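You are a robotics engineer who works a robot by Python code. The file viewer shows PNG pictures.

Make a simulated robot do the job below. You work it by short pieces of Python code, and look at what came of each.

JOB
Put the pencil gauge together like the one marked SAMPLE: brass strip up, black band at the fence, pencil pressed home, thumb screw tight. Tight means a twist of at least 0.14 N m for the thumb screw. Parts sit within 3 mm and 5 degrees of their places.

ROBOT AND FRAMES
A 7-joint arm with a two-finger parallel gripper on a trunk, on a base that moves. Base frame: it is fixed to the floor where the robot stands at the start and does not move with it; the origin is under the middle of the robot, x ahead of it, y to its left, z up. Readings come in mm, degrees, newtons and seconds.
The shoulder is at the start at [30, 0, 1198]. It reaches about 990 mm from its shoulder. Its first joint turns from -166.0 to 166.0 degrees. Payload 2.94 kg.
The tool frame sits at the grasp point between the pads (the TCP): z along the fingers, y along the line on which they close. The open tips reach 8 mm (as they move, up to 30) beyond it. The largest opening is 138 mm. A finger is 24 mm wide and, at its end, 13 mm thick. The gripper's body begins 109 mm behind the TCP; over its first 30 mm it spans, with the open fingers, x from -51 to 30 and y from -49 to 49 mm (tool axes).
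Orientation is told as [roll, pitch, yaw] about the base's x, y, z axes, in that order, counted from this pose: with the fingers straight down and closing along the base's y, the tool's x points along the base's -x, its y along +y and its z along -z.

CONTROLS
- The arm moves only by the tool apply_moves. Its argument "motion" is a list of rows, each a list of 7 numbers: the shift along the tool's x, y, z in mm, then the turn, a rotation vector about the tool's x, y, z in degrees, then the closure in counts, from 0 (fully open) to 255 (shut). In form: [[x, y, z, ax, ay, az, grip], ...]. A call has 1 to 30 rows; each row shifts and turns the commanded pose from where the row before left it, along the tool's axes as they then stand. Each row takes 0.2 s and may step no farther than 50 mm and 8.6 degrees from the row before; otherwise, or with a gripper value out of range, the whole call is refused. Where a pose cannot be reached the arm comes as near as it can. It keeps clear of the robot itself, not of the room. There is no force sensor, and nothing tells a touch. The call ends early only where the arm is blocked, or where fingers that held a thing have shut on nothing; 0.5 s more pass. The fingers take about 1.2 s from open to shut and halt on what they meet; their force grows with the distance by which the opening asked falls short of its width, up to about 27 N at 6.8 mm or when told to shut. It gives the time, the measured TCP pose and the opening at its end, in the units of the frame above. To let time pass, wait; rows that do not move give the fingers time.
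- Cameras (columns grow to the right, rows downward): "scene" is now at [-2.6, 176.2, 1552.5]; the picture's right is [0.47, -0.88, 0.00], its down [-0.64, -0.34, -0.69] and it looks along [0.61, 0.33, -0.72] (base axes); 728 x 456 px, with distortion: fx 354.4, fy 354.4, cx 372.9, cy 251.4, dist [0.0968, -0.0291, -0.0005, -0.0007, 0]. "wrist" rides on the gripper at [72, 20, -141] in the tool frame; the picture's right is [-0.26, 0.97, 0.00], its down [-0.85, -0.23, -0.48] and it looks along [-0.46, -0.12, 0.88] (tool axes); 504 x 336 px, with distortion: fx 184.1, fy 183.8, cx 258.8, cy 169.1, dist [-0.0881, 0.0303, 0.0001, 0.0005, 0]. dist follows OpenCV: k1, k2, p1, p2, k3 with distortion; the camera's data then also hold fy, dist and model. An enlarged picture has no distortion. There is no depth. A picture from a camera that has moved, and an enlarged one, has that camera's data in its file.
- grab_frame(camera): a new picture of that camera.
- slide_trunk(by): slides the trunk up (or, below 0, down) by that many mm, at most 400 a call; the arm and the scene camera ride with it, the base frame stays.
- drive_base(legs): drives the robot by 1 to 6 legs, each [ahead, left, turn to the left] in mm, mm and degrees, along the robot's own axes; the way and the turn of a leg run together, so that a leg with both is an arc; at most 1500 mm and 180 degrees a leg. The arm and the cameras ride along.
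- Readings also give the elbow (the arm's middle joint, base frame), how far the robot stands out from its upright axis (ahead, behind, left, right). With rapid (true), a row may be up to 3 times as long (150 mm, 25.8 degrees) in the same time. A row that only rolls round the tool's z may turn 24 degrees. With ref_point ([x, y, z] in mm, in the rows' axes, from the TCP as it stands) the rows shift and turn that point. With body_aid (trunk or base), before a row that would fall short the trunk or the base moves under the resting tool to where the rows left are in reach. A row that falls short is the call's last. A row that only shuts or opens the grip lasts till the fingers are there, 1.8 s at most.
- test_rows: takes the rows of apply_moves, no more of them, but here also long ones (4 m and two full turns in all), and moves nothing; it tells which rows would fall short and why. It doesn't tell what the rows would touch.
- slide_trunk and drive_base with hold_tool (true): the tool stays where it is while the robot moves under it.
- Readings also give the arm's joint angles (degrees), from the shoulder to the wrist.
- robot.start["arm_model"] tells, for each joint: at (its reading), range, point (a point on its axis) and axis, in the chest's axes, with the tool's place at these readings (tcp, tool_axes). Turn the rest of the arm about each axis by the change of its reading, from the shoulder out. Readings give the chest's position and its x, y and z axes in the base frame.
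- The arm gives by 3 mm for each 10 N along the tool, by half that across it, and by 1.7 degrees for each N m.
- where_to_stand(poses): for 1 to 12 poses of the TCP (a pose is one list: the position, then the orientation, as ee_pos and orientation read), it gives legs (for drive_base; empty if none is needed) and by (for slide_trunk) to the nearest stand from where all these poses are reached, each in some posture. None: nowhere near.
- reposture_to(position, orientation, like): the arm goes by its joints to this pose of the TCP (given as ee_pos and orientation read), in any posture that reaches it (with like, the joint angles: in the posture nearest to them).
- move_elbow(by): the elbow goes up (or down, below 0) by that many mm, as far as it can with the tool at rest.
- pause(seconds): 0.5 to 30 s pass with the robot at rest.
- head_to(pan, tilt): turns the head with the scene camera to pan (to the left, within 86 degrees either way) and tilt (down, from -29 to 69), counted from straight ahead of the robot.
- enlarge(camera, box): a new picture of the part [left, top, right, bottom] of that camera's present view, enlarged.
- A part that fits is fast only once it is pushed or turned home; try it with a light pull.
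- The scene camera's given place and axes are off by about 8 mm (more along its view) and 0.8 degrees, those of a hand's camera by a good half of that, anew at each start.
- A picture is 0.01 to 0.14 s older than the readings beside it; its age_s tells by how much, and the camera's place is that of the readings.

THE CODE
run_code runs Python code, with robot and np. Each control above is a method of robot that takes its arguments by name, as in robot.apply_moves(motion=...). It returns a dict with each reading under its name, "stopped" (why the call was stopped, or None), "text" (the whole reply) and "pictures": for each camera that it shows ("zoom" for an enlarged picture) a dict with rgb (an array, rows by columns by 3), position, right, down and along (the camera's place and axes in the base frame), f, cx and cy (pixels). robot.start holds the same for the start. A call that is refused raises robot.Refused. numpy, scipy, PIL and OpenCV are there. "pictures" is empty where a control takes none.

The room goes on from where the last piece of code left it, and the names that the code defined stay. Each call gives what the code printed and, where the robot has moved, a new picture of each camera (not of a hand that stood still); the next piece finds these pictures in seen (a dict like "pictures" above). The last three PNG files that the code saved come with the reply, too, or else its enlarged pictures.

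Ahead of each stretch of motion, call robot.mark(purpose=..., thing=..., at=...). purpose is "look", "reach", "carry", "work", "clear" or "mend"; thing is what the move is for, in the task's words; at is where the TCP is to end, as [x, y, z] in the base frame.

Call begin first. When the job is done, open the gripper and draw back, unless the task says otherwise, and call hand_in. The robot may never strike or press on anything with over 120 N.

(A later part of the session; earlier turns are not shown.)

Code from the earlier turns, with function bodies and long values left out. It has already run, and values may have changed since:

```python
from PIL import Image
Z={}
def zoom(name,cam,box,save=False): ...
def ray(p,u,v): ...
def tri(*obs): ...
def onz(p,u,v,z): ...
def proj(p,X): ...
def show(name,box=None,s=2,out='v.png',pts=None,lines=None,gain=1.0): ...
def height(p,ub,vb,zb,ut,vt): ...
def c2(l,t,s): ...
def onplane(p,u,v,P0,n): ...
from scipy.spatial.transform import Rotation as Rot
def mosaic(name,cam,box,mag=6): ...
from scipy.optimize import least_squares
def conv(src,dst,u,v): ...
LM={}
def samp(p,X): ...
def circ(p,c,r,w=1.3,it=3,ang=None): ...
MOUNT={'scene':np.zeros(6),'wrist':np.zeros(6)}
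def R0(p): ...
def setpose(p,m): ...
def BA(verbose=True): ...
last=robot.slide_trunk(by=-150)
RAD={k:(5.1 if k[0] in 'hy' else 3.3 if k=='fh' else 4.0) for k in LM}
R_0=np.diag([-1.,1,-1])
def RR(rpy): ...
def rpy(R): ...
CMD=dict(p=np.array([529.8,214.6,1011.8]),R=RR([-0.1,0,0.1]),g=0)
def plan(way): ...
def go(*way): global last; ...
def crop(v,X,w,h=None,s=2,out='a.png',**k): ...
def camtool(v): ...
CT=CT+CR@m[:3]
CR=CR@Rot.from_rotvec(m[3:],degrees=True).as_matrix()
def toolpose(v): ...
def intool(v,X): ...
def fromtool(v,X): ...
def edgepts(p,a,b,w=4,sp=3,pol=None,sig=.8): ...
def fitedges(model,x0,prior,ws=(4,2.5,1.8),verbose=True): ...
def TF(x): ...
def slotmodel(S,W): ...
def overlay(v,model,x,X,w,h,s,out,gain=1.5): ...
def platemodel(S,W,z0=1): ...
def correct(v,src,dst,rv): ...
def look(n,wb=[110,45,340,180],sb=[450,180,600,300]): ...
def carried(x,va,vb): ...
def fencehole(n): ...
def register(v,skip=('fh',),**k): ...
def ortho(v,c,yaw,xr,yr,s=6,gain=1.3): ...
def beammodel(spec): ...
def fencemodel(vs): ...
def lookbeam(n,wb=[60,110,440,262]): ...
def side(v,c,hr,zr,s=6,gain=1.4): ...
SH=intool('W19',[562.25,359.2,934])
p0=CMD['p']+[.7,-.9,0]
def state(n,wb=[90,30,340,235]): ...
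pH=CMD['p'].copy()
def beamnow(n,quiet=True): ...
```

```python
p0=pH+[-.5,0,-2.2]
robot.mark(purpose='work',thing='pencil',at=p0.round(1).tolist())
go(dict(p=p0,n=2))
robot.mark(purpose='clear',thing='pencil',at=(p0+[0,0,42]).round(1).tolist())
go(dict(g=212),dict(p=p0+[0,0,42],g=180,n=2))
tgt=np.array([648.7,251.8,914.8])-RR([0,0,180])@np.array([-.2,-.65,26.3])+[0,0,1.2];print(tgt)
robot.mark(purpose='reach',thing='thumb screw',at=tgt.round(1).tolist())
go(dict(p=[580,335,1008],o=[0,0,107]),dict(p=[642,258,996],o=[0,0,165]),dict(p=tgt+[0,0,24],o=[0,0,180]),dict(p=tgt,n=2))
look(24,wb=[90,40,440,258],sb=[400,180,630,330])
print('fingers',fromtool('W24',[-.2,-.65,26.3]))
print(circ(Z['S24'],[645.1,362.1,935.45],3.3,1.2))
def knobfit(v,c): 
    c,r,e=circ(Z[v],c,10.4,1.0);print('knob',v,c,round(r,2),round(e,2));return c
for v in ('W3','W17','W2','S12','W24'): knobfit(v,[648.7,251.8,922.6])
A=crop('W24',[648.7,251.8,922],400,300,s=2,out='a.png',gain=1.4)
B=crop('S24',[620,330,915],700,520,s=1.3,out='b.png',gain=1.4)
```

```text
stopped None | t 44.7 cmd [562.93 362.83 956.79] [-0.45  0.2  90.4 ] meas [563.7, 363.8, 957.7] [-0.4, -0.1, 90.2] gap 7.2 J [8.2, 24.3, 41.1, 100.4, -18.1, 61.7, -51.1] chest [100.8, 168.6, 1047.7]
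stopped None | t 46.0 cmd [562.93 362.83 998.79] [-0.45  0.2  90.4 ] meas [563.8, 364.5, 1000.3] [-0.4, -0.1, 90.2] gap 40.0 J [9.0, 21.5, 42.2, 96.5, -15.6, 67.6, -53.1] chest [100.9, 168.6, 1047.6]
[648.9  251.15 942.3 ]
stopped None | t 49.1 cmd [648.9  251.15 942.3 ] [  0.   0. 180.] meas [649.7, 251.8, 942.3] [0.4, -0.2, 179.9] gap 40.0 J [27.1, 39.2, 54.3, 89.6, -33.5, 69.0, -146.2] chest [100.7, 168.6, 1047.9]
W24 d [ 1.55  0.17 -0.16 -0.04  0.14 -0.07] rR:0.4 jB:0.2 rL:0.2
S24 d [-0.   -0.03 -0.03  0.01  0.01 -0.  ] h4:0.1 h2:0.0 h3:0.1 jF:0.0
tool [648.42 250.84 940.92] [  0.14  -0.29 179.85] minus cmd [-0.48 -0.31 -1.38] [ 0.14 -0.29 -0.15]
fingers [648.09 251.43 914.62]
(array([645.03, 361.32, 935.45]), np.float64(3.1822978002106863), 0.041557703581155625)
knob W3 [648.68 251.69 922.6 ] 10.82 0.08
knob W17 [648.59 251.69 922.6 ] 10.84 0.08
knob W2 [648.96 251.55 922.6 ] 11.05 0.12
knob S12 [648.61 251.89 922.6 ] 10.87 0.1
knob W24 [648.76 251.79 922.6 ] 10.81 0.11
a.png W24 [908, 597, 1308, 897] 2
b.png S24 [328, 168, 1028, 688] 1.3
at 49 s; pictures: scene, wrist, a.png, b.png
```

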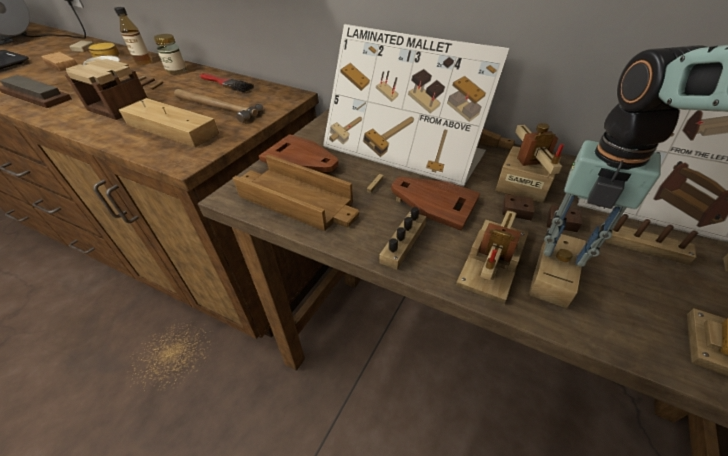

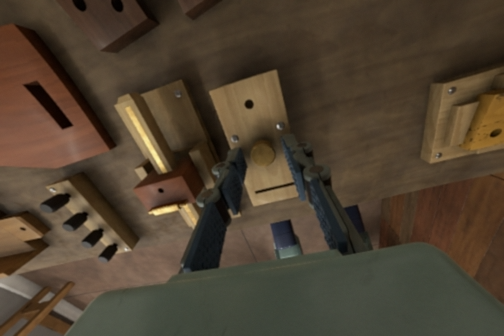

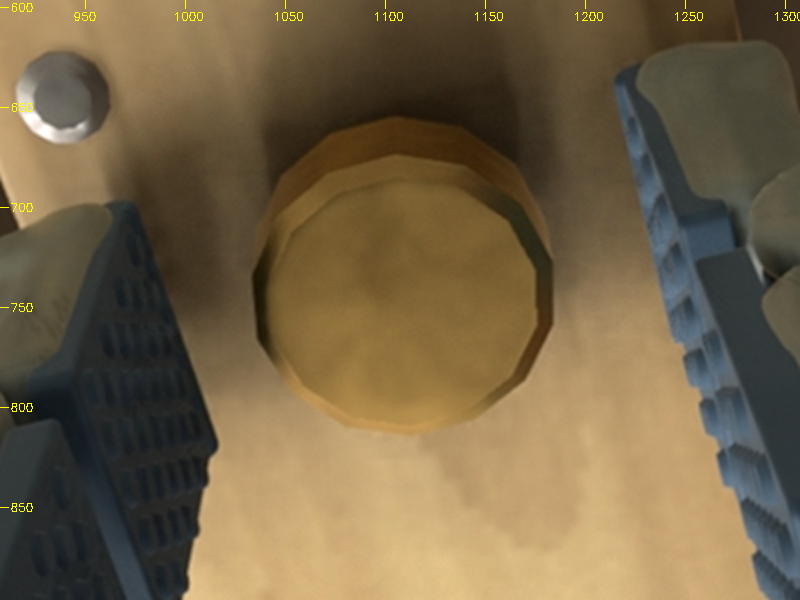

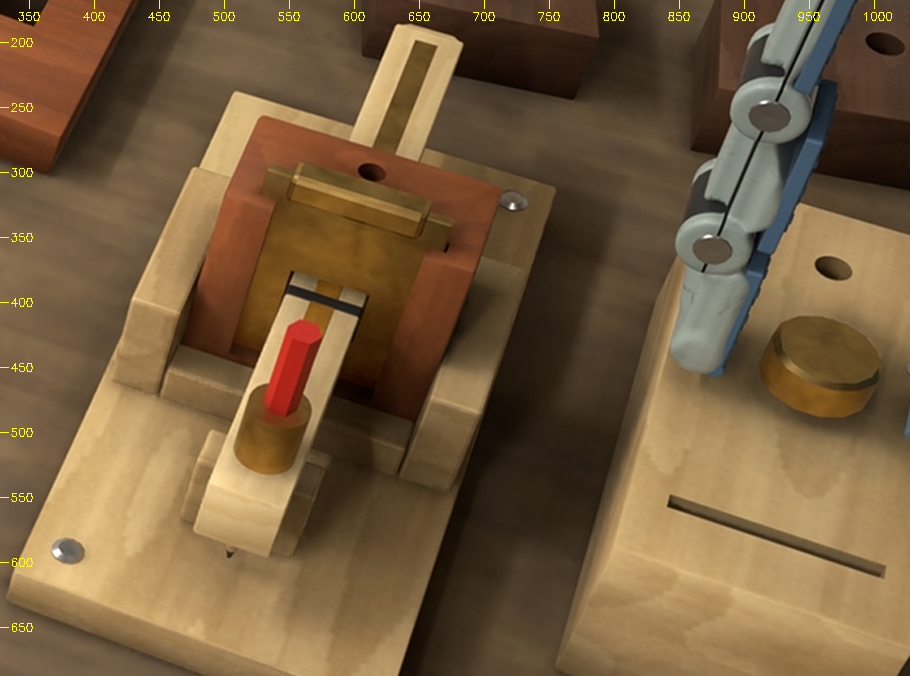

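```python
FH=fencehole(24)
def band(S,W=None):
    def m(x):
        T=TF(x)
        L=[(S,(53.75,8,0),(53.75,-8,0)),(S,(57.15,8,0),(57.15,-8,0)),(S,(125,2.9,0),(163,2.9,0)),(S,(125,-2.9,0),(163,-2.9,0)),(S,(164.85,2.3,0),(164.85,-2.3,0)),(S,(-14.9,7,-17.9),(-14.9,-7,-17.9)),(S,(12,8.9,-.2),(44,8.9,-.2)),(S,(12,-8.9,-.2),(44,-8.9,-.2))]
        if W:L+=[(W,(105,2.9,0),(163,2.9,0)),(W,(105,-2.9,0),(163,-2.9,0)),(W,(164.85,2.3,0),(164.85,-2.3,0))]
        return [(v,T(a),T(b)) for v,a,b in L]
    x=fitedges(m,[563.7,361.7,914.2,0,0,.3],np.array([2,2,.3,.1,.2,1]),ws=(3,2,1.5));return TF(x)([55.45,0,0])
bc=band('S24','W24');print('band centre',bc,'to screw hole',FH[0]-bc[0])
ks=tri(*[(v,*proj(v,circ(Z[v],[924.5,368.4,1012.8],10.8,1.0)[0])[0]) for v in ('S0','S1','S3s')]);print('sample knob',ks,(ks[0][:2]-[902.35,352.65])@[np.cos(np.radians(35.6)),np.sin(np.radians(35.6))])
Image.fromarray(np.hstack([ortho('S24',bc,.3,(-15,20),(-20,20),s=8,gain=1.7),ortho('S3s',[902.35,352.65,972],35.6,(-15,20),(-20,20),s=8,gain=1.7)])).save('a.png')
```

```text
fence hole [645.  361.3 935.4] [0.1, 0.1] moved [ 0.27 -0.33 -0.08]
fit [563.49 360.83 914.35  -1.75   0.04   0.38] sd [0.03 0.02 0.05 0.13 0.02 0.01] 
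    17:-0.4/0.5 17:-0.1/0.3 23:-0.1/0.0 23:0.1/0.1 4:-0.9/0.1 16:-0.3/0.3 23:-0.4/0.1 24:-0.1/0.2 130:0.1/0.2 131:-0.1/0.2 9:0.5/0.1
band centre [618.94 361.2  914.32] to screw hole 26.063708305897194
sample knob (array([ 923.4,  368. , 1013.2]), [0.1, 0.1, 0.1]) 26.0513586119543
at 49 s; pictures: a.png
```

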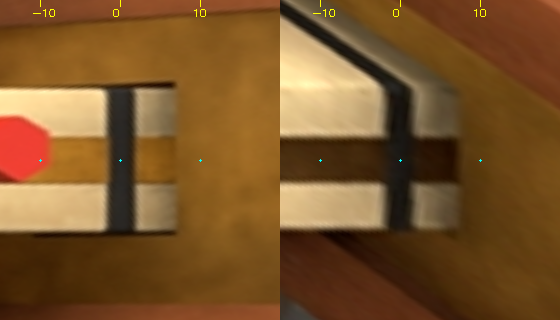

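```python
p0=CMD['p']+[.4,.2,0]
robot.mark(purpose='reach',thing='thumb screw',at=p0.round(1).tolist())
go(dict(p=p0,g=200),dict(g=255))
assert 20<last['finger_gap']<27
tgt=np.array([645.4,360.8,p0[2]+60])
robot.mark(purpose='carry',thing='thumb screw',at=tgt.round(1).tolist())
go(dict(p=p0+[0,0,34],n=3),dict(p=p0+[0,6,58]),dict(p=[648,285,p0[2]+72]),dict(p=[645.6,350,p0[2]+72],o=[-.1,.2,180]),dict(p=tgt,n=2))
look(25,wb=[90,30,440,258],sb=[400,170,630,330])
print('fingers',fromtool('W25',[-.2,-.65,26.3]))
kc=knobfit('W25',fromtool('W25',[-.2,-.65,18.3]));print(intool('W25',kc))
A=crop('W25',[645,361.3,960],300,260,s=2.5,out='a.png',gain=1.4)
B=crop('S25',[645,361.3,958],240,240,s=3,out='b.png',gain=1.6)
```

```text
stopped None | t 50.1 cmd [649.3  251.35 942.3 ] [  0.   0. 180.] meas [650.0, 252.4, 942.3] [0.4, -0.1, 179.8] gap 24.8 J [26.9, 39.3, 54.3, 89.3, -33.6, 69.1, -146.2] chest [100.7, 168.5, 1047.9]
stopped None | t 52.4 cmd [ 645.4  360.8 1002.3] [ -0.1   0.2 180. ] meas [647.5, 361.2, 1002.3] [-0.3, 0.1, 179.8] gap 24.8 J [12.8, 39.4, 54.6, 77.7, -31.6, 78.6, -138.3] chest [100.7, 168.5, 1047.9]
W25 d [ 0.54 -0.01 -0.07 -0.1   0.12 -0.17] rR:0.1 rL:0.3 jF:0.7
S25 d [ 0.04 -0.11 -0.04  0.    0.01  0.01] h1:0.0 h4:0.1 rR:0.1 h2:0.1 dL:0.1 rL:0.1 jF:0.0
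tool [ 647.06  359.66 1001.56] [ -0.42   0.01 179.78] minus cmd [ 1.66 -1.14 -0.74] [-0.32 -0.19 -0.22]
fingers [646.87 360.5  975.26]
knob W25 [646.82 360.3  983.26] 10.82 0.09
[-0.25 -0.5  18.3 ]
a.png W25 [958, 643, 1258, 903] 2.5
b.png S25 [512, 185, 752, 425] 3
at 52 s; pictures: scene, wrist, a.png, b.png
```

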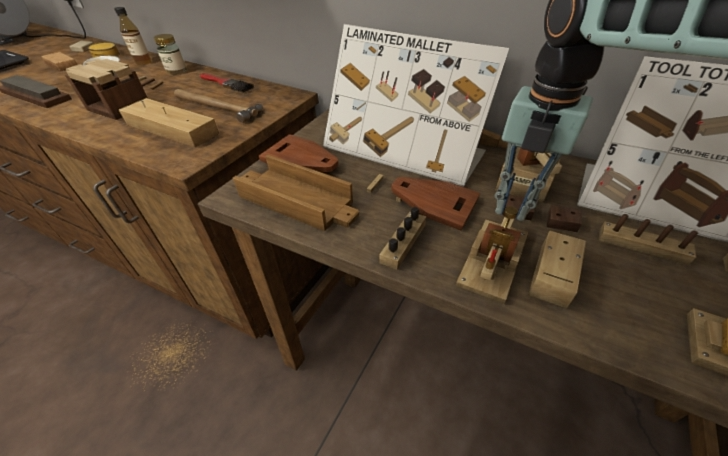

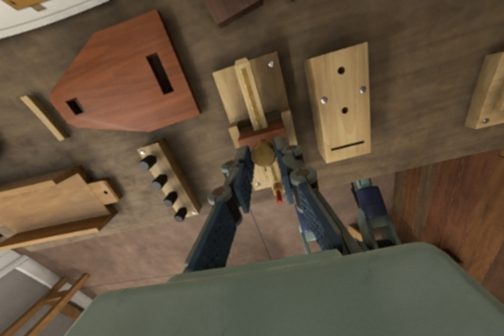

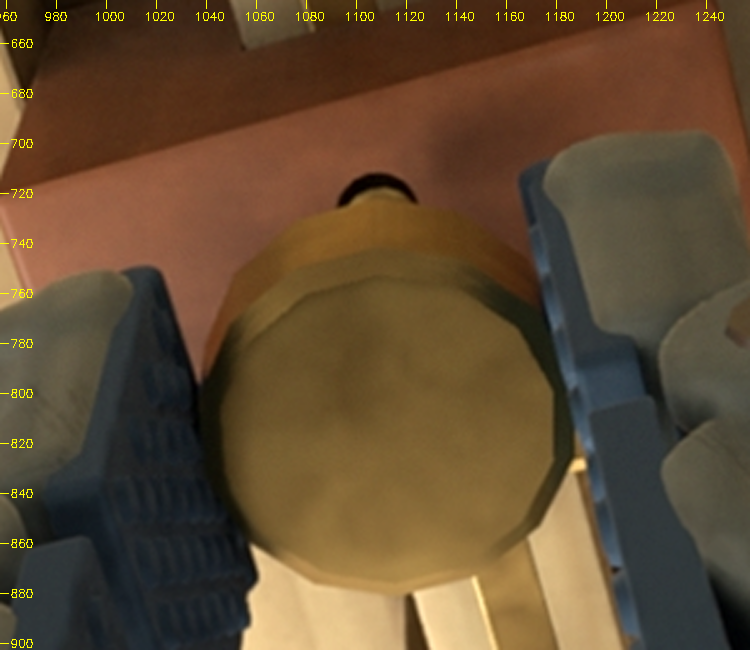

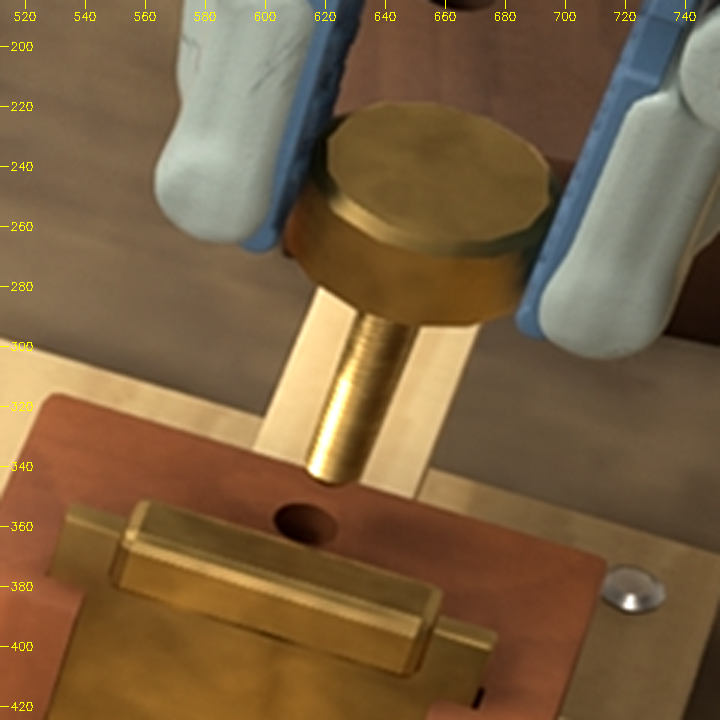

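```python
def knob(n,c=None,Wk=True):
    W,S=f'W{n}',f'S{n}';c=fromtool(W,[-.2,-.6,18.3]) if c is None else c
    for i in range(2):
        o=[(v,*proj(v,circ(Z[v],c,10.8,.9)[0])[0]) for v in (W,S)];c,e=tri(*o)
    print('knob top',c,e,'in tool',intool(W,c));return c
kc=knob(25)
print('tip by S',onplane('S25',*B(334,468),[646.7,0,0],[1,0,0]),'near edge',onplane('S25',*B(327,485),[643.9,0,0],[1,0,0]))
print('tip far edge by W',onz('W25',*A(378,186),942),'hole far edge by W',onz('W25',*A(372,173),935.4))
print(circ(Z['S25'],FH,3.2,1.0),circ(Z['W25'],FH,3.2,.5,it=1,ang=np.arange(-75,55,5)))
Image.fromarray(np.hstack([side(v,kc,16,(930,992),s=8) for v in ('S25',)])).save('a.png')
```

```text
knob top [646.  360.4 982.8] [0.0, 0.0] in tool [-1.07 -0.6  18.76]
tip by S [646.7  360.54 942.34] near edge [643.9  360.55 942.18]
tip far edge by W [649.25 360.06 942.  ] hole far edge by W [648.21 360.82 935.4 ]
(array([645.1 , 361.29, 935.4 ]), np.float64(3.20213265728953), 0.041694619692185464) (array([644.93, 361.24, 935.4 ]), np.float64(3.201673446106106), 0.015271151991518739)
at 52 s; pictures: a.png
```

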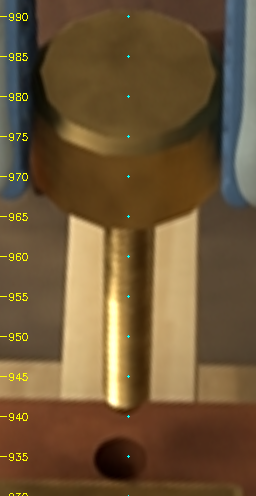

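```python
TIP=intool('W25',[646.45,360.5,942.4]);print(TIP)
def upright(v):
    z=toolpose(v)[1][:,2];return np.degrees(np.cross(z,[0,0,-1.]))
w=correct('W25',[646.45,360.5,942.4],[645.15,361.1,937.2],upright('W25')*.7);print(w)
robot.mark(purpose='carry',thing='thumb screw',at=w['p'].round(1).tolist())
go(dict(w,n=2))
def sstate(n,pics=True):
    look(n,wb=[90,30,440,258],sb=[400,170,630,330])
    t=fromtool(f'W{n}',TIP);print('tip by hand',t)
    if pics: crop(f'S{n}',[640,361.3,945],240,220,s=3,out='b.png',gain=1.6)
    return t
t26=sstate(26)
```

```text
[-0.62 -0.41 59.16]
{'p': array([644.11, 361.7 , 997.1 ]), 'o': array([   0.19,    0.19, -180.  ])}
stopped None | t 53.2 cmd [644.11 361.7  997.1 ] [   0.19    0.19 -180.  ] meas [645.6, 362.8, 997.7] [0.2, 0.4, 179.9] gap 24.8 J [12.6, 39.1, 54.4, 78.8, -32.0, 77.8, -137.7] chest [100.8, 168.5, 1047.9]
W26 d [ 0.79  0.36 -0.32 -0.07  0.15 -0.07] rR:0.3 jB:0.7 rL:0.2
S26 d [ 0.05 -0.15 -0.02  0.    0.01  0.01] h1:0.0 h4:0.1 rR:0.1 h2:0.1 dL:0.2 rL:0.1 jF:0.0
tool [644.12 360.85 996.63] [  0.14   0.27 179.89] minus cmd [ 0.02 -0.85 -0.47] [ -0.05   0.08 359.89]
tip by hand [643.79 361.11 937.46]
b.png S26 [497, 236, 737, 456] 3
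at 53 s; pictures: scene, wrist, b.png
```

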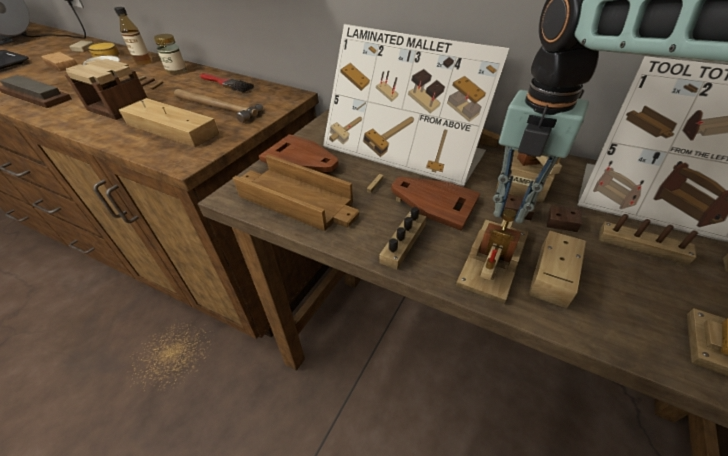

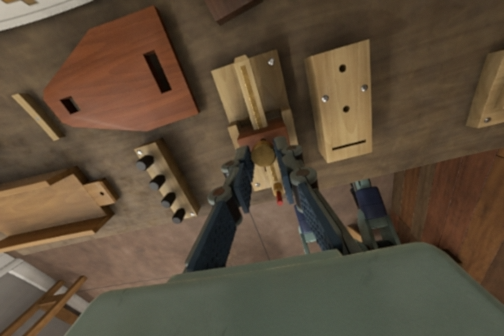

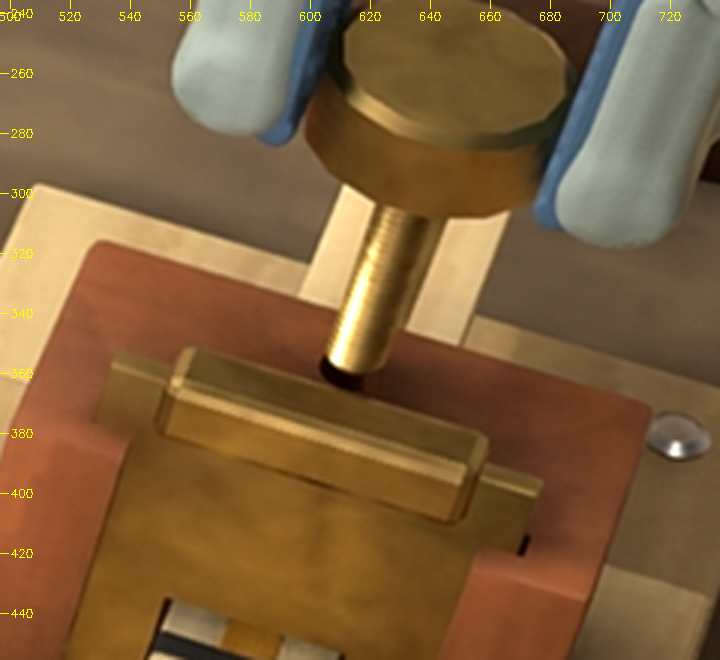

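```python
print(circ(Z['W26'],FH,3.2,.5,it=1,ang=np.arange(-75,55,5)))
p0=CMD['p']+[1.15,0.0,0]
robot.mark(purpose='carry',thing='thumb screw',at=(p0+[0,0,-5]).round(1).tolist())
go(dict(p=p0+[0,0,-.5],n=1),dict(p=p0+[0,0,-5],n=3))
t27=sstate(27)
```

```text
(array([645.  , 361.06, 935.4 ]), np.float64(3.2014649338081314), 0.011035786731884434)
stopped None | t 54.3 cmd [645.26 361.7  992.1 ] [   0.19    0.19 -180.  ] meas [646.9, 362.4, 991.7] [0.1, 0.4, 179.8] gap 24.8 J [12.5, 39.6, 54.1, 78.9, -32.2, 77.3, -137.6] chest [100.8, 168.6, 1047.9]
W27 d [ 0.58 -0.35 -0.01 -0.01  0.07 -0.05] rR:0.1 rL:0.3 jF:0.2
S27 d [ 0.05  0.01 -0.11  0.01  0.01  0.01] h1:0.0 h4:0.1 rR:0.0 h2:0.1 dL:0.1 rL:0.0 jF:0.1
tool [646.01 360.81 991.43] [  0.04   0.14 179.86] minus cmd [ 0.76 -0.9  -0.68] [ -0.15  -0.06 359.86]
tip by hand [645.54 361.17 932.26]
b.png S27 [497, 236, 737, 456] 3
at 54 s; pictures: scene, wrist, b.png
```

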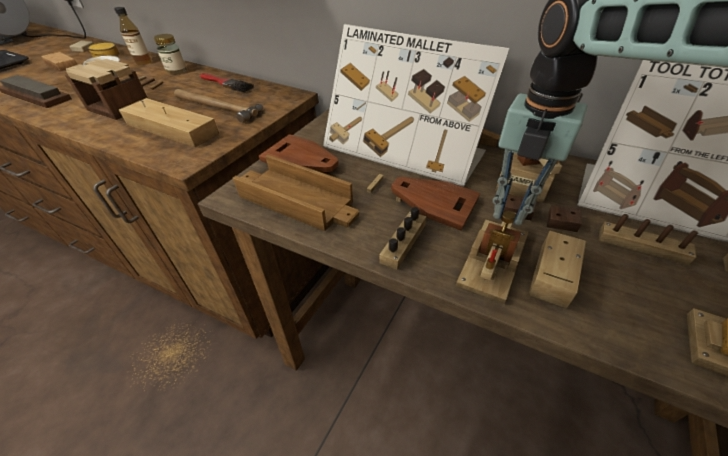

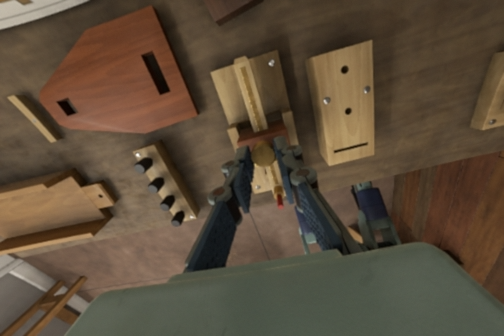

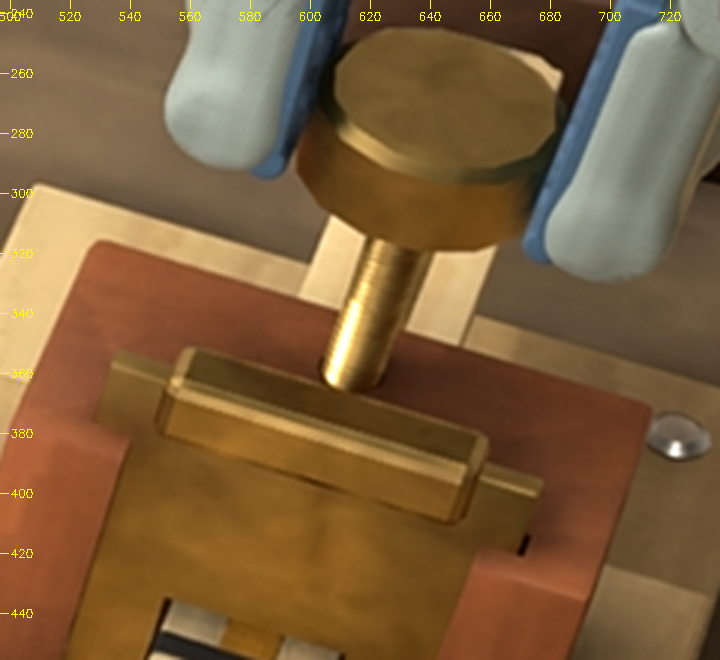

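```python
p0=CMD['p']+[-.45,.1,0]
robot.mark(purpose='work',thing='thumb screw',at=(p0+[0,0,-17]).round(1).tolist())
for dz in (5,10,14,17.5):
    go(dict(p=p0+[0,0,-dz],n=2))
    if last['ee_pos'][2]-CMD['p'][2]>1.3: break
t28=sstate(28);k28=knob(28)
```

```text
stopped None | t 55.2 cmd [644.81 361.8  987.1 ] [   0.19    0.19 -180.  ] meas [645.4, 362.2, 987.2] [0.1, 0.4, 179.8] gap 24.8 J [12.6, 39.6, 54.0, 79.8, -32.4, 76.5, -137.3] chest [100.8, 168.6, 1047.9]
stopped None | t 55.8 cmd [644.81 361.8  982.1 ] [   0.19    0.19 -180.  ] meas [643.9, 362.8, 983.4] [0.1, 0.4, 179.8] gap 24.8 J [12.8, 39.7, 53.9, 80.5, -32.5, 75.7, -137.1] chest [100.8, 168.6, 1047.9]
stopped None | t 56.4 cmd [644.81 361.8  978.1 ] [   0.19    0.19 -180.  ] meas [644.1, 363.8, 979.2] [0.2, 0.4, 179.9] gap 24.8 J [12.4, 40.0, 53.7, 80.3, -32.7, 75.7, -137.0] chest [100.6, 168.4, 1047.9]
stopped None | t 57.0 cmd [644.81 361.8  974.6 ] [   0.19    0.19 -180.  ] meas [644.0, 363.7, 979.1] [0.1, 0.4, 179.8] gap 24.8 J [12.5, 40.0, 53.7, 80.4, -32.7, 75.5, -137.0] chest [99.2, 168.3, 1047.7]
W28 d [ 1.34  0.07  0.6  -0.08  0.14 -0.04] rR:0.0 jB:0.4 rL:0.3
S28 d [ 0.12 -0.18  0.08 -0.01  0.01  0.01] h1:0.1 h4:0.0 rR:0.1 h2:0.1 dL:0.1 jB:0.2 rL:0.1 jF:0.1
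tool [644.47 361.61 979.06] [  0.1    0.3  179.86] minus cmd [-0.33 -0.19  4.46] [ -0.1    0.11 359.86]
tip by hand [644.16 361.92 919.89]
b.png S28 [496, 236, 736, 456] 3
knob top [644.2 362.2 960.5] [0.1, 0.1] in tool [-0.37 -0.62 18.56]
at 57 s; pictures: scene, wrist, b.png
```

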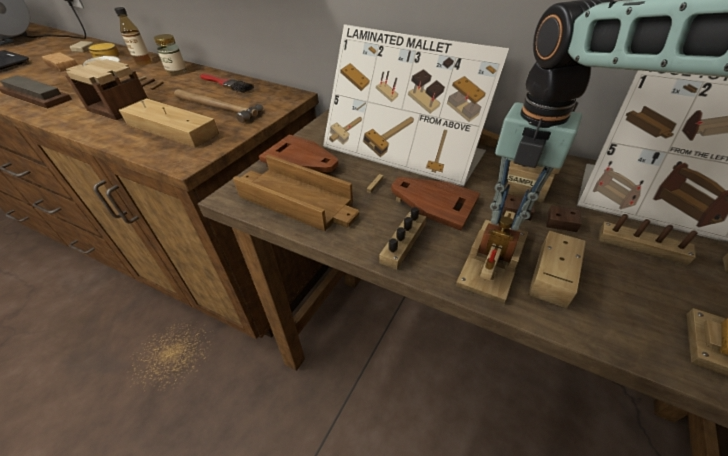

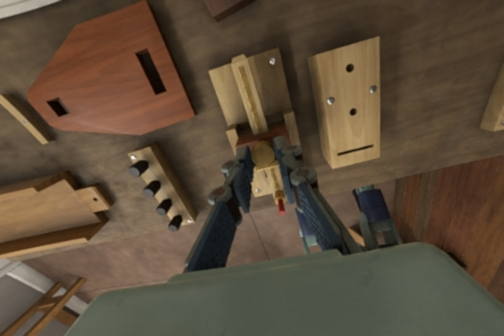

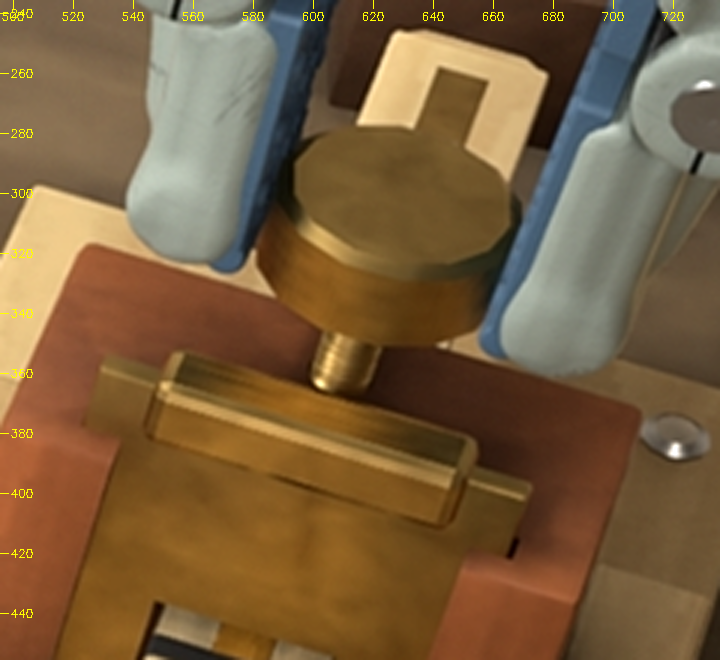

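```python
def roll(deg,g=255,step=20,pre=(),post=()):
    global last
    rows,end=plan(pre);CMD.update(end)
    n=int(np.ceil(abs(deg)/step));rows+=[[0,0,0,0,0,deg/n,g]]*n
    CMD['R']=CMD['R']@Rot.from_rotvec([0,0,deg],degrees=True).as_matrix();CMD['g']=g
    r2,end=plan(post);CMD.update(end)
    last=robot.apply_moves(motion=rows+r2)
    lag=Rot.from_matrix(RR(last['orientation']).T@CMD['R']).as_rotvec(degrees=True)
    print('stopped',last['stopped'],'t',last['clock'],'cmd',CMD['p'],'meas',last['ee_pos'],last['orientation'],'lag',lag,'gap',last['finger_gap'],'J7',last['joint angles'][6])
    if last['stopped']: print(last['text'])
    return lag[2]
pS=np.array([645.2,361.5,977.2])
robot.mark(purpose='work',thing='thumb screw',at=pS.tolist())
roll(160,pre=[dict(p=pS,n=1)])
t29=sstate(29);k29=knob(29)
```

```text
stopped None t 59.3 cmd [645.2 361.5 977.2] meas [643.9, 363.3, 978.8] [0.1, 0.1, 20.1] lag [ 0.35 -0.22  0.1 ] gap 24.8 J7 7.9
W29 d [ 0.21 -0.68  0.21  0.01  0.09 -0.08] h1:0.3 h4:0.1 rR:0.7 h2:0.3 pF:0.7 dL:0.4 rL:0.2 h3:0.1 jF:0.2
S29 d [ 0.13 -0.13  0.04  0.    0.    0.01] h1:0.1 h4:0.1 rR:0.0 h2:0.1 dL:0.1 jB:0.1 rL:0.1 jF:0.1
tool [644.75 362.45 979.13] [ 0.04  0.18 20.18] minus cmd [-0.45  0.95  1.93] [0.29 0.29 0.18]
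tip by hand [645.29 362.26 919.96]
b.png S29 [497, 235, 737, 455] 3
knob top [645.5 362.1 960.1] [0.1, 0.1] in tool [-0.64 -0.6  19.03]
at 59 s; pictures: scene, wrist, b.png
```

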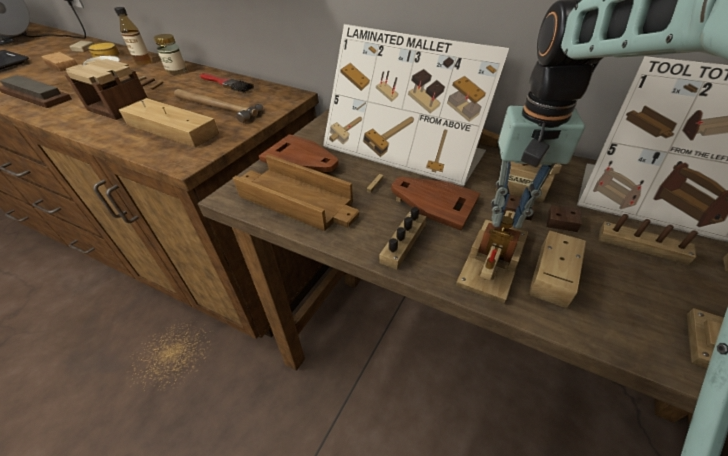

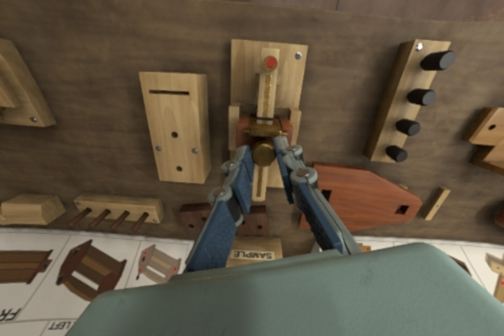

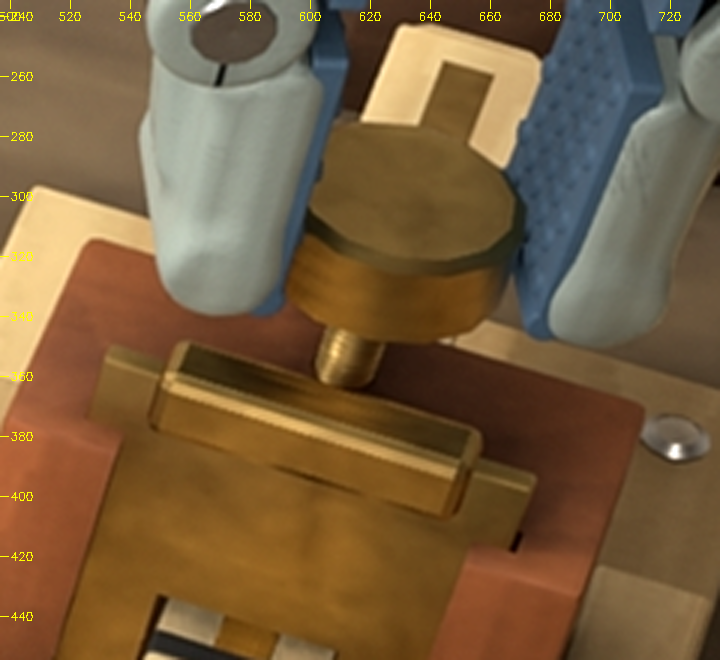

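```python
pS=np.array([645.0,361.1,977.0])
robot.mark(purpose='work',thing='thumb screw',at=pS.tolist())
roll(155,pre=[dict(p=pS,n=1)])
t30=sstate(30);k30=knob(30)
```

```text
stopped None t 61.5 cmd [645.  361.1 977. ] meas [645.8, 364.3, 980.4] [0.1, 0.3, -134.9] lag [-0.17 -0.3   0.1 ] gap 24.8 J7 151.6
W30 d [ 0.11  1.12  0.56 -0.01  0.09 -0.16] h1:0.2 rR:0.2 h2:0.1 jB:0.8 rL:0.0 mFL:0.3 mBL:0.1
S30 d [ 0.06 -0.09 -0.01  0.01  0.01  0.01] h1:0.1 rR:0.0 h2:0.1 dL:0.1 rL:0.2 jF:0.1
tool [645.26 361.51 978.36] [   0.09    0.25 -134.9 ] minus cmd [0.26 0.41 1.36] [-0.18  0.24  0.09]
tip by hand [644.79 361.47 919.2 ]
b.png S30 [498, 235, 738, 455] 3
knob top [644.6 361.6 959.6] [0.0, 0.0] in tool [-0.49 -0.56 18.76]
at 62 s; pictures: scene, wrist, b.png
```

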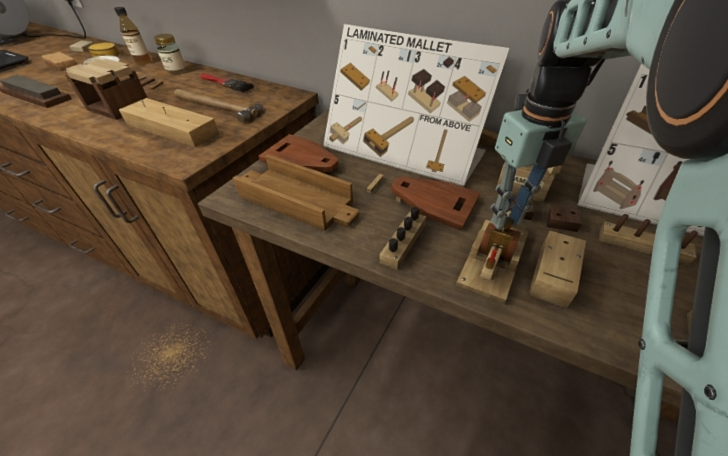

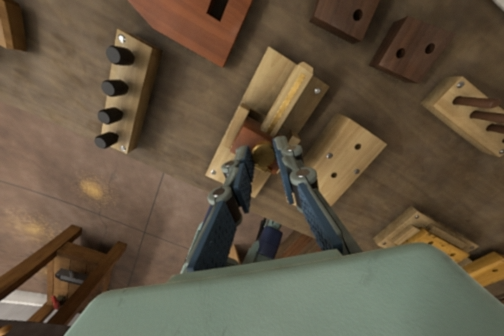

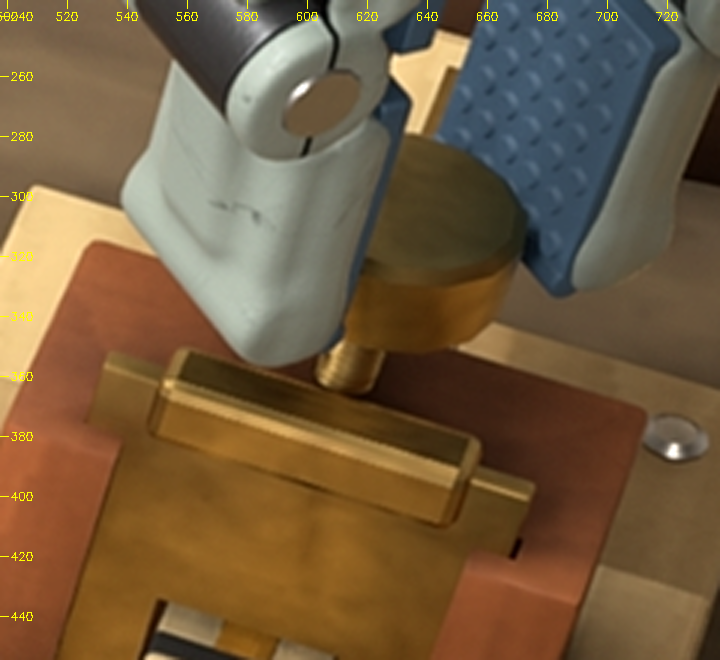

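```python
def regrip(z,back=315):
    p=np.array([pS[0],pS[1],z])
    robot.mark(purpose='reach',thing='thumb screw',at=p.tolist())
    roll(-back,g=192,step=23,pre=[dict(g=192)]+([dict(p=p,n=1)] if np.linalg.norm(p-CMD['p'])>.05 else []))
def turn(chunks,push=.9,lim=.33):
    p=CMD['p']+[0,0,-push]
    robot.mark(purpose='work',thing='thumb screw',at=p.round(1).tolist())
    pre=[dict(g=255),dict(p=p,n=1)]
    for c in chunks:
        lag=roll(c,pre=pre);pre=[]
        if lag>lim or last['stopped']: print('RESISTS');return True
    return False
regrip(977.0)
look(31,wb=[90,30,440,258],sb=[400,170,630,330]);k31=knob(31)
```

```text
stopped None t 65.2 cmd [645.  361.1 977. ] meas [646.0, 363.6, 976.8] [-0.2, 0.1, -179.7] lag [-0.39  0.09  0.3 ] gap 33.5 J7 -137.5
W31 d [ 1.22 -0.36  0.12  0.01  0.06 -0.01] rR:0.2 rL:0.5
S31 d [ 0.03 -0.09 -0.07  0.01  0.01  0.02] h1:0.1 h4:0.1 rR:0.1 h2:0.1 dL:0.1 jB:0.6 rL:0.1 jF:0.1
tool [645.25 361.53 976.4 ] [  -0.15    0.19 -179.87] minus cmd [ 0.25  0.43 -0.6 ] [-0.34 -0.    0.13]
knob top [645.  361.9 959.5] [0.1, 0.1] in tool [-0.3  -0.33 16.9 ]
at 65 s; pictures: scene, wrist, 1044_zoom.png, 1045_zoom.png, 1046_zoom.png
```

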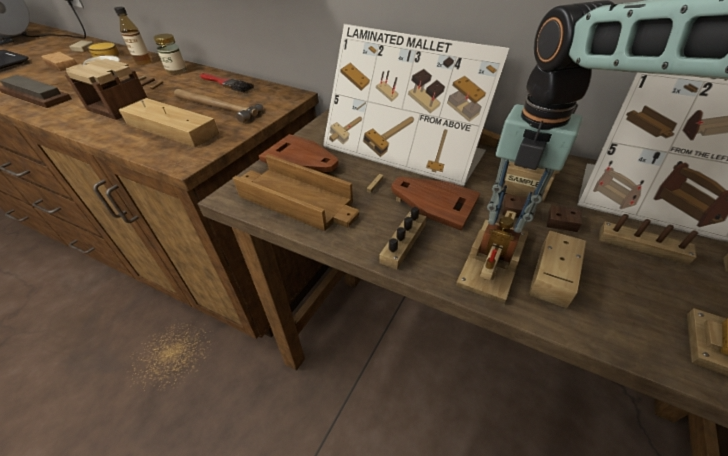

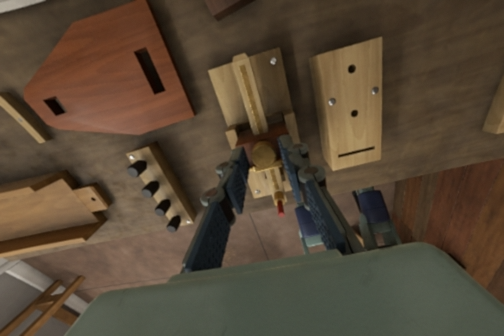

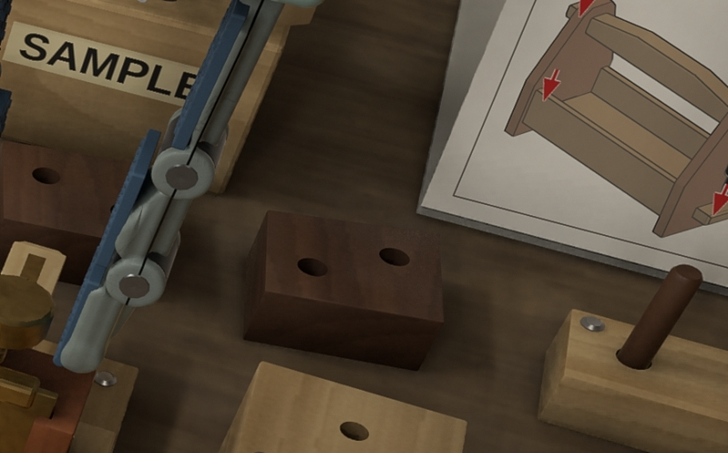

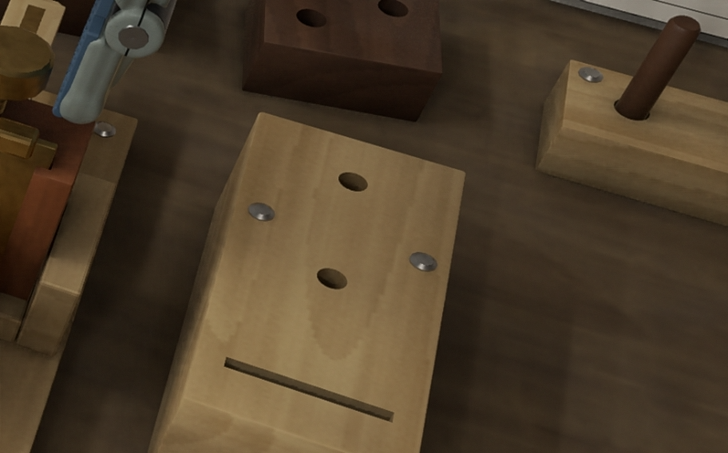

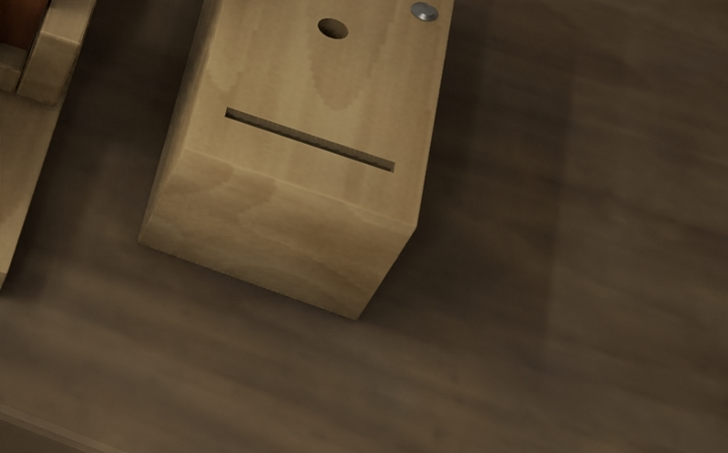

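```python
r=turn([160,155],lim=.5)
if not r: regrip(976.1)
t=sstate(32);k32=knob(32,np.array([645,361.7,958.6]))
```

```text
stopped None t 68.1 cmd [645.  361.1 976.1] meas [646.0, 361.9, 976.4] [-0.3, -0.1, 19.9] lag [-0.05 -0.02 -0.1 ] gap 24.4 J7 8.2
stopped None t 70.1 cmd [645.  361.1 976.1] meas [646.3, 362.0, 976.0] [0.0, 0.0, -135.4] lag [-0.27  0.   -0.4 ] gap 24.4 J7 151.6
stopped None t 73.8 cmd [645.  361.1 976.1] meas [646.4, 361.6, 976.5] [-0.1, 0.2, -180.0] lag [-0.29 -0.01 -0.  ] gap 34.2 J7 -137.1
W32 no landmarks
S32 d [ 0.02 -0.12 -0.01  0.01  0.    0.01] h1:0.1 h4:0.0 rR:0.0 h2:0.1 dL:0.1 jB:0.2 rL:0.1 jF:0.0
tool [646.19 361.67 974.19] [  -0.12    0.25 -180.  ] minus cmd [ 1.19  0.57 -1.91] [-0.31  0.05  0.  ]
tip by hand [645.82 362.19 915.03]
b.png S32 [498, 235, 738, 455] 3
knob top [646.2 361.9 958.1] [0.6, 0.6] in tool [-0.06 -0.2  16.09]
at 74 s; pictures: scene, wrist, b.png
```

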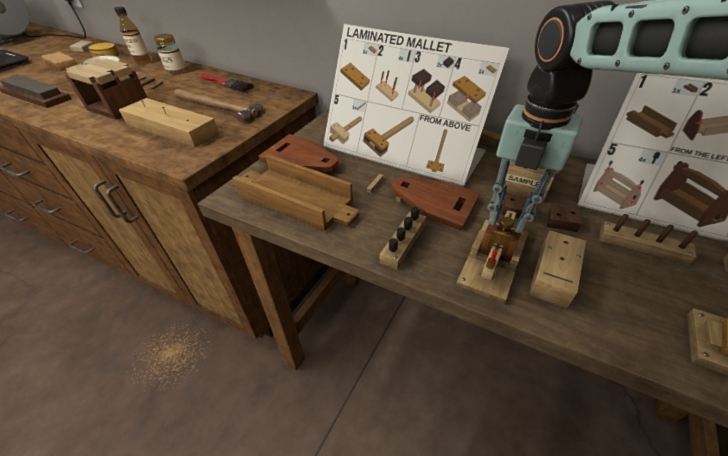

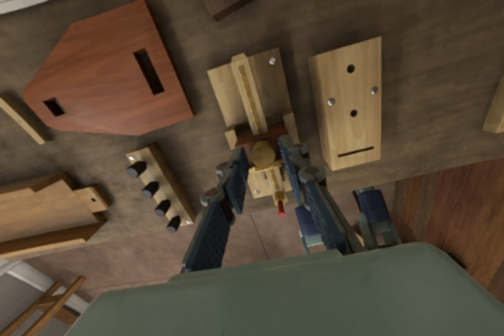

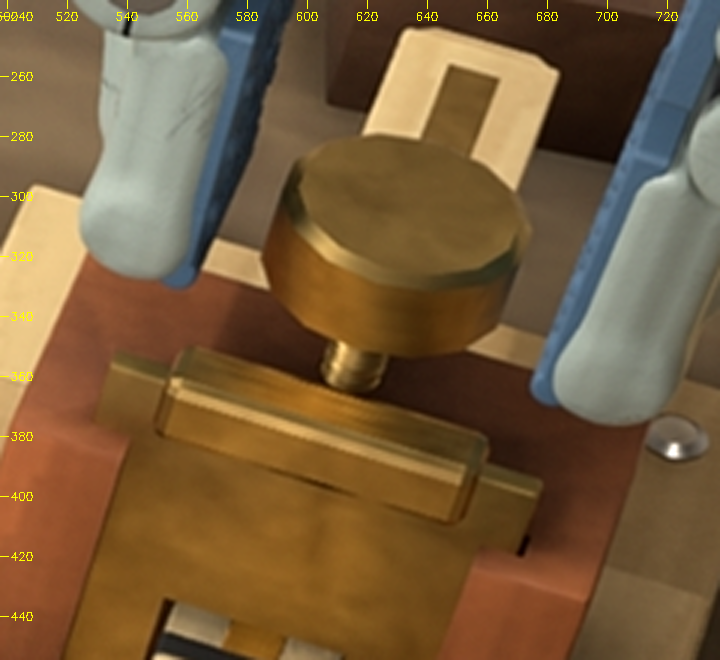

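```python
def register(v,skip=('fh',),quiet=False):
    p=Z[v];setpose(p,MOUNT[p['cam']]);H,W=p['rgb'].shape[:2]
    for it,w in enumerate((1.6,.8)):
        got={}
        for k in LM:
            if k in skip or k=='sB' or k not in RAD: continue
            if (LM[k]-p['position'])@p['along']<20: continue
            q=proj(p,LM[k])[0]
            if not(25<q[0]<W-25 and 25<q[1]<H-25): continue
            for off in ([(0,0)]+([] if it else [(1.5,0),(-1.5,0),(0,1.5),(0,-1.5),(1.5,1.5),(1.5,-1.5),(-1.5,1.5),(-1.5,-1.5)])):
                c,r,e=circ(p,LM[k]+[*off,0],RAD[k],w)
                if abs(r-RAD[k])<.2 and e<.11 and np.linalg.norm(c-LM[k])<(3.5,.45)[it]: got[k]=proj(p,c)[0];break
        if not got: print(v,'no landmarks',it);return
        X=np.array([LM[k] for k in got]);uv=np.array(list(got.values()))
        def f(m,rob):
            setpose(p,m);e=(proj(p,X)-uv).ravel()/.3
            return np.concatenate([(m-MOUNT[p['cam']])/[.7,.7,.7,.08,.08,.08],np.sign(e)*np.sqrt(rob*np.log1p(e*e/rob))])
        s=least_squares(f,p['m'],args=(400,));s=least_squares(f,s.x,args=(4,));f(s.x,4)
    if not quiet: print(v,'d',s.x-MOUNT[p['cam']],' '.join('%s:%.1f'%(k,e) for k,e in zip(got,np.linalg.norm(proj(p,X)-uv,axis=1))))
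register('W32');print(toolpose('W32')[0]);k32=knob(32,np.array([645,361.7,958.6]))
def band2(n,k):
    W,S=f'W{n}',f'S{n}'
    def m(x):
        T=TF(np.r_[x[:2],914.3,0,0,x[2]])
        L=[(S,(53.75,8,0),(53.75,-8,0)),(S,(57.15,8,0),(57.15,-8,0)),(S,(152,2.9,0),(163,2.9,0)),(S,(152,-2.9,0),(163,-2.9,0)),(S,(12,8.9,-.2),(44,8.9,-.2)),(S,(12,-8.9,-.2),(44,-8.9,-.2))]
        return [(v,T(a),T(b)) for v,a,b in L]
    x=fitedges(m,[563.5,361.3,.3],np.array([2,2,1]),ws=(3,2,1.5),verbose=False);b=TF(np.r_[x[:2],914.3,0,0,x[2]])([55.45,0,0]);print('band',b,'yaw',round(x[2],2),'to screw',round(k[0]-b[0],2))
band2(24,FH);band2(31,k31);band2(32,k32)
Image.fromarray(np.hstack([ortho(f'W{n}',k,0,(-14,14),(-14,14),s=10,gain=2.2) for n,k in ((28,k28),(31,k31),(32,k32))])).save('a.png')
```

```text
W32 d [ 1.38  0.79 -0.89 -0.21  0.07 -0.02] rR:0.1 jB:0.3 rL:0.4 jF:0.4
[644.99 360.35 975.62]
knob top [644.8 361.2 959.2] [0.0, 0.0] in tool [-0.2  -0.81 16.42]
band [619.06 361.25 914.3 ] yaw 0.37 to screw 25.94
band [619.12 361.49 914.3 ] yaw 0.33 to screw 25.88
band [619.35 360.78 914.3 ] yaw 0.7 to screw 25.45
at 74 s; pictures: a.png
```

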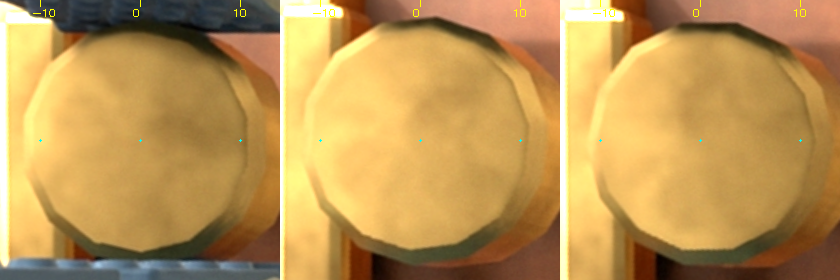

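```python
def fencepose(S):
    def m(x):
        T=TF(np.r_[x[:2],935.4,0,0,x[2]])
        L=[((-24.1,28,-.3),(-24.1,19,-.3)),((-24.1,-28,-.3),(-24.1,-19,-.3)),((-6,29.9,-.3),(-22,29.9,-.3)),((-6,-29.9,-.3),(-22,-29.9,-.3))]
        return [(S,T(a),T(b)) for a,b in L]
    return fitedges(m,[644.9,361.5,.5],np.array([2,2,1]),ws=(3,2,1.5),verbose=False)
def knobz(S,z0):
    x=fencepose(S);th=np.radians(np.arange(125,236,10))
    def m(q):
        return [(S,np.array([x[0]+12.2*np.cos(t-.07),x[1]+q[1]+12.2*np.sin(t-.07),q[0]]),np.array([x[0]+12.2*np.cos(t+.07),x[1]+q[1]+12.2*np.sin(t+.07),q[0]])) for t in th]
    b=fitedges(m,[z0-11,0],np.array([3,1]),ws=(5,3,2),verbose=False)
    th=np.radians(np.arange(-45,46,10));t=fitedges(m,[z0-1.3,0],np.array([3,1]),ws=(4,3,2),verbose=False)
    print(S,'fence',x,'knob lower rim',b,'upper rim',t)
for n,z in ((28,960.5),(29,960),(31,959.5),(32,959)): knobz(f'S{n}',z)
print(fencepose('S24'),FH)
```

```text
S28 fence [644.06 362.29   1.21] knob lower rim [950.41  -0.06] upper rim [959.61  -0.18]
S29 fence [645.95 361.99   0.1 ] knob lower rim [949.63  -0.1 ] upper rim [958.71   0.14]
S31 fence [644.99 361.73   0.23] knob lower rim [949.42  -0.08] upper rim [958.59   0.01]
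S32 fence [645.35 361.22   0.7 ] knob lower rim [948.45   0.03] upper rim [957.58   0.06]
[645.15 361.57   0.67] [645.  361.3 935.4]
at 74 s; pictures: none, as the robot has not moved
```

```python
def knobtex(zt=17.5):
    z=robot.enlarge(camera='wrist',box=[221,126,305,182])['pictures']['zoom']
    p=dict(rgb=z['rgb'],f=z['f'],cx=z['cx'],cy=z['cy'],position=R_0@CT);p['right'],p['down'],p['along']=(R_0@CR).T
    c,r,e=circ(p,R_0@[-.3,-.6,zt],10.8,.9)
    th=np.radians(np.arange(0,360,1.));rs=np.arange(2,9.3,.25)
    I=np.log(samp(p,c+rs[:,None,None]*np.stack([np.cos(th),np.sin(th),0*th],1)[None]).mean(-1))
    F=np.fft.rfft(I,axis=1);F[:,:2]=0;F[:,25:]=0;return F
def slip(F0,F1):
    c=np.fft.irfft((F1*np.conj(F0)).sum(0),3600);i=c.argmax()
    return round((i/10+180)%360-180,1),round(float(c.max()*1800/np.sqrt((abs(F0)**2).sum()*(abs(F1)**2).sum())),2)
def turn(chunks,push=.9,lim=.55):
    global F0
    F0=knobtex()
    p=CMD['p']+[0,0,-push]
    robot.mark(purpose='work',thing='thumb screw',at=p.round(1).tolist())
    pre=[dict(g=255),dict(p=p,n=1)]
    for c in chunks:
        lag=roll(c,pre=pre);pre=[];s=slip(F0,knobtex());print('   slip',s)
        if lag>lim or last['stopped'] or abs(s[0])>8: print('RESISTS');return True
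    return False
r=turn([160,155])
if not r:
    regrip(975.7)
    t=sstate(33);k33=knob(33,np.array([645,361.5,957.6]));knobz('S33',958);band2(33,fencepose('S33'))
```

```text
stopped None t 76.7 cmd [645.  361.1 975.2] meas [646.0, 361.7, 976.0] [-0.1, -0.2, 20.0] lag [ 0.15  0.08 -0.  ] gap 25.0 J7 8.5
   slip (np.float64(-0.9), 0.91)
stopped None t 78.6 cmd [645.  361.1 975.2] meas [644.1, 361.4, 975.6] [0.1, 0.3, -135.2] lag [-0.17 -0.3  -0.2 ] gap 25.0 J7 152.0
   slip (np.float64(-4.9), 0.53)
stopped None t 82.5 cmd [645.  361.1 975.7] meas [645.4, 361.8, 976.3] [0.1, 0.2, -179.7] lag [-0.09 -0.01  0.3 ] gap 33.8 J7 -137.3
W33 d [ 0.6   0.56 -0.89 -0.22  0.02 -0.01] rR:0.1 jB:0.5 rL:0.6 jF:0.6
S33 d [ 0.04 -0.11  0.04  0.    0.01  0.01] h1:0.1 h4:0.1 rR:0.0 h2:0.1 dL:0.1 rL:0.0 jF:0.0
tool [645.5  359.85 974.81] [  -0.05    0.17 -179.84] minus cmd [ 0.5  -1.25 -0.89] [-0.25 -0.02  0.16]
tip by hand [645.06 360.31 915.64]
b.png S33 [498, 234, 738, 454] 3
knob top [644.8 361.1 958.1] [0.1, 0.1] in tool [-0.75 -1.24 16.7 ]
S33 fence [645.01 361.22   0.73] knob lower rim [947.58  -0.  ] upper rim [956.75  -0.09]
band [619.01 360.77 914.3 ] yaw 0.68 to screw 26.0
at 83 s; pictures: scene, wrist, b.png
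```

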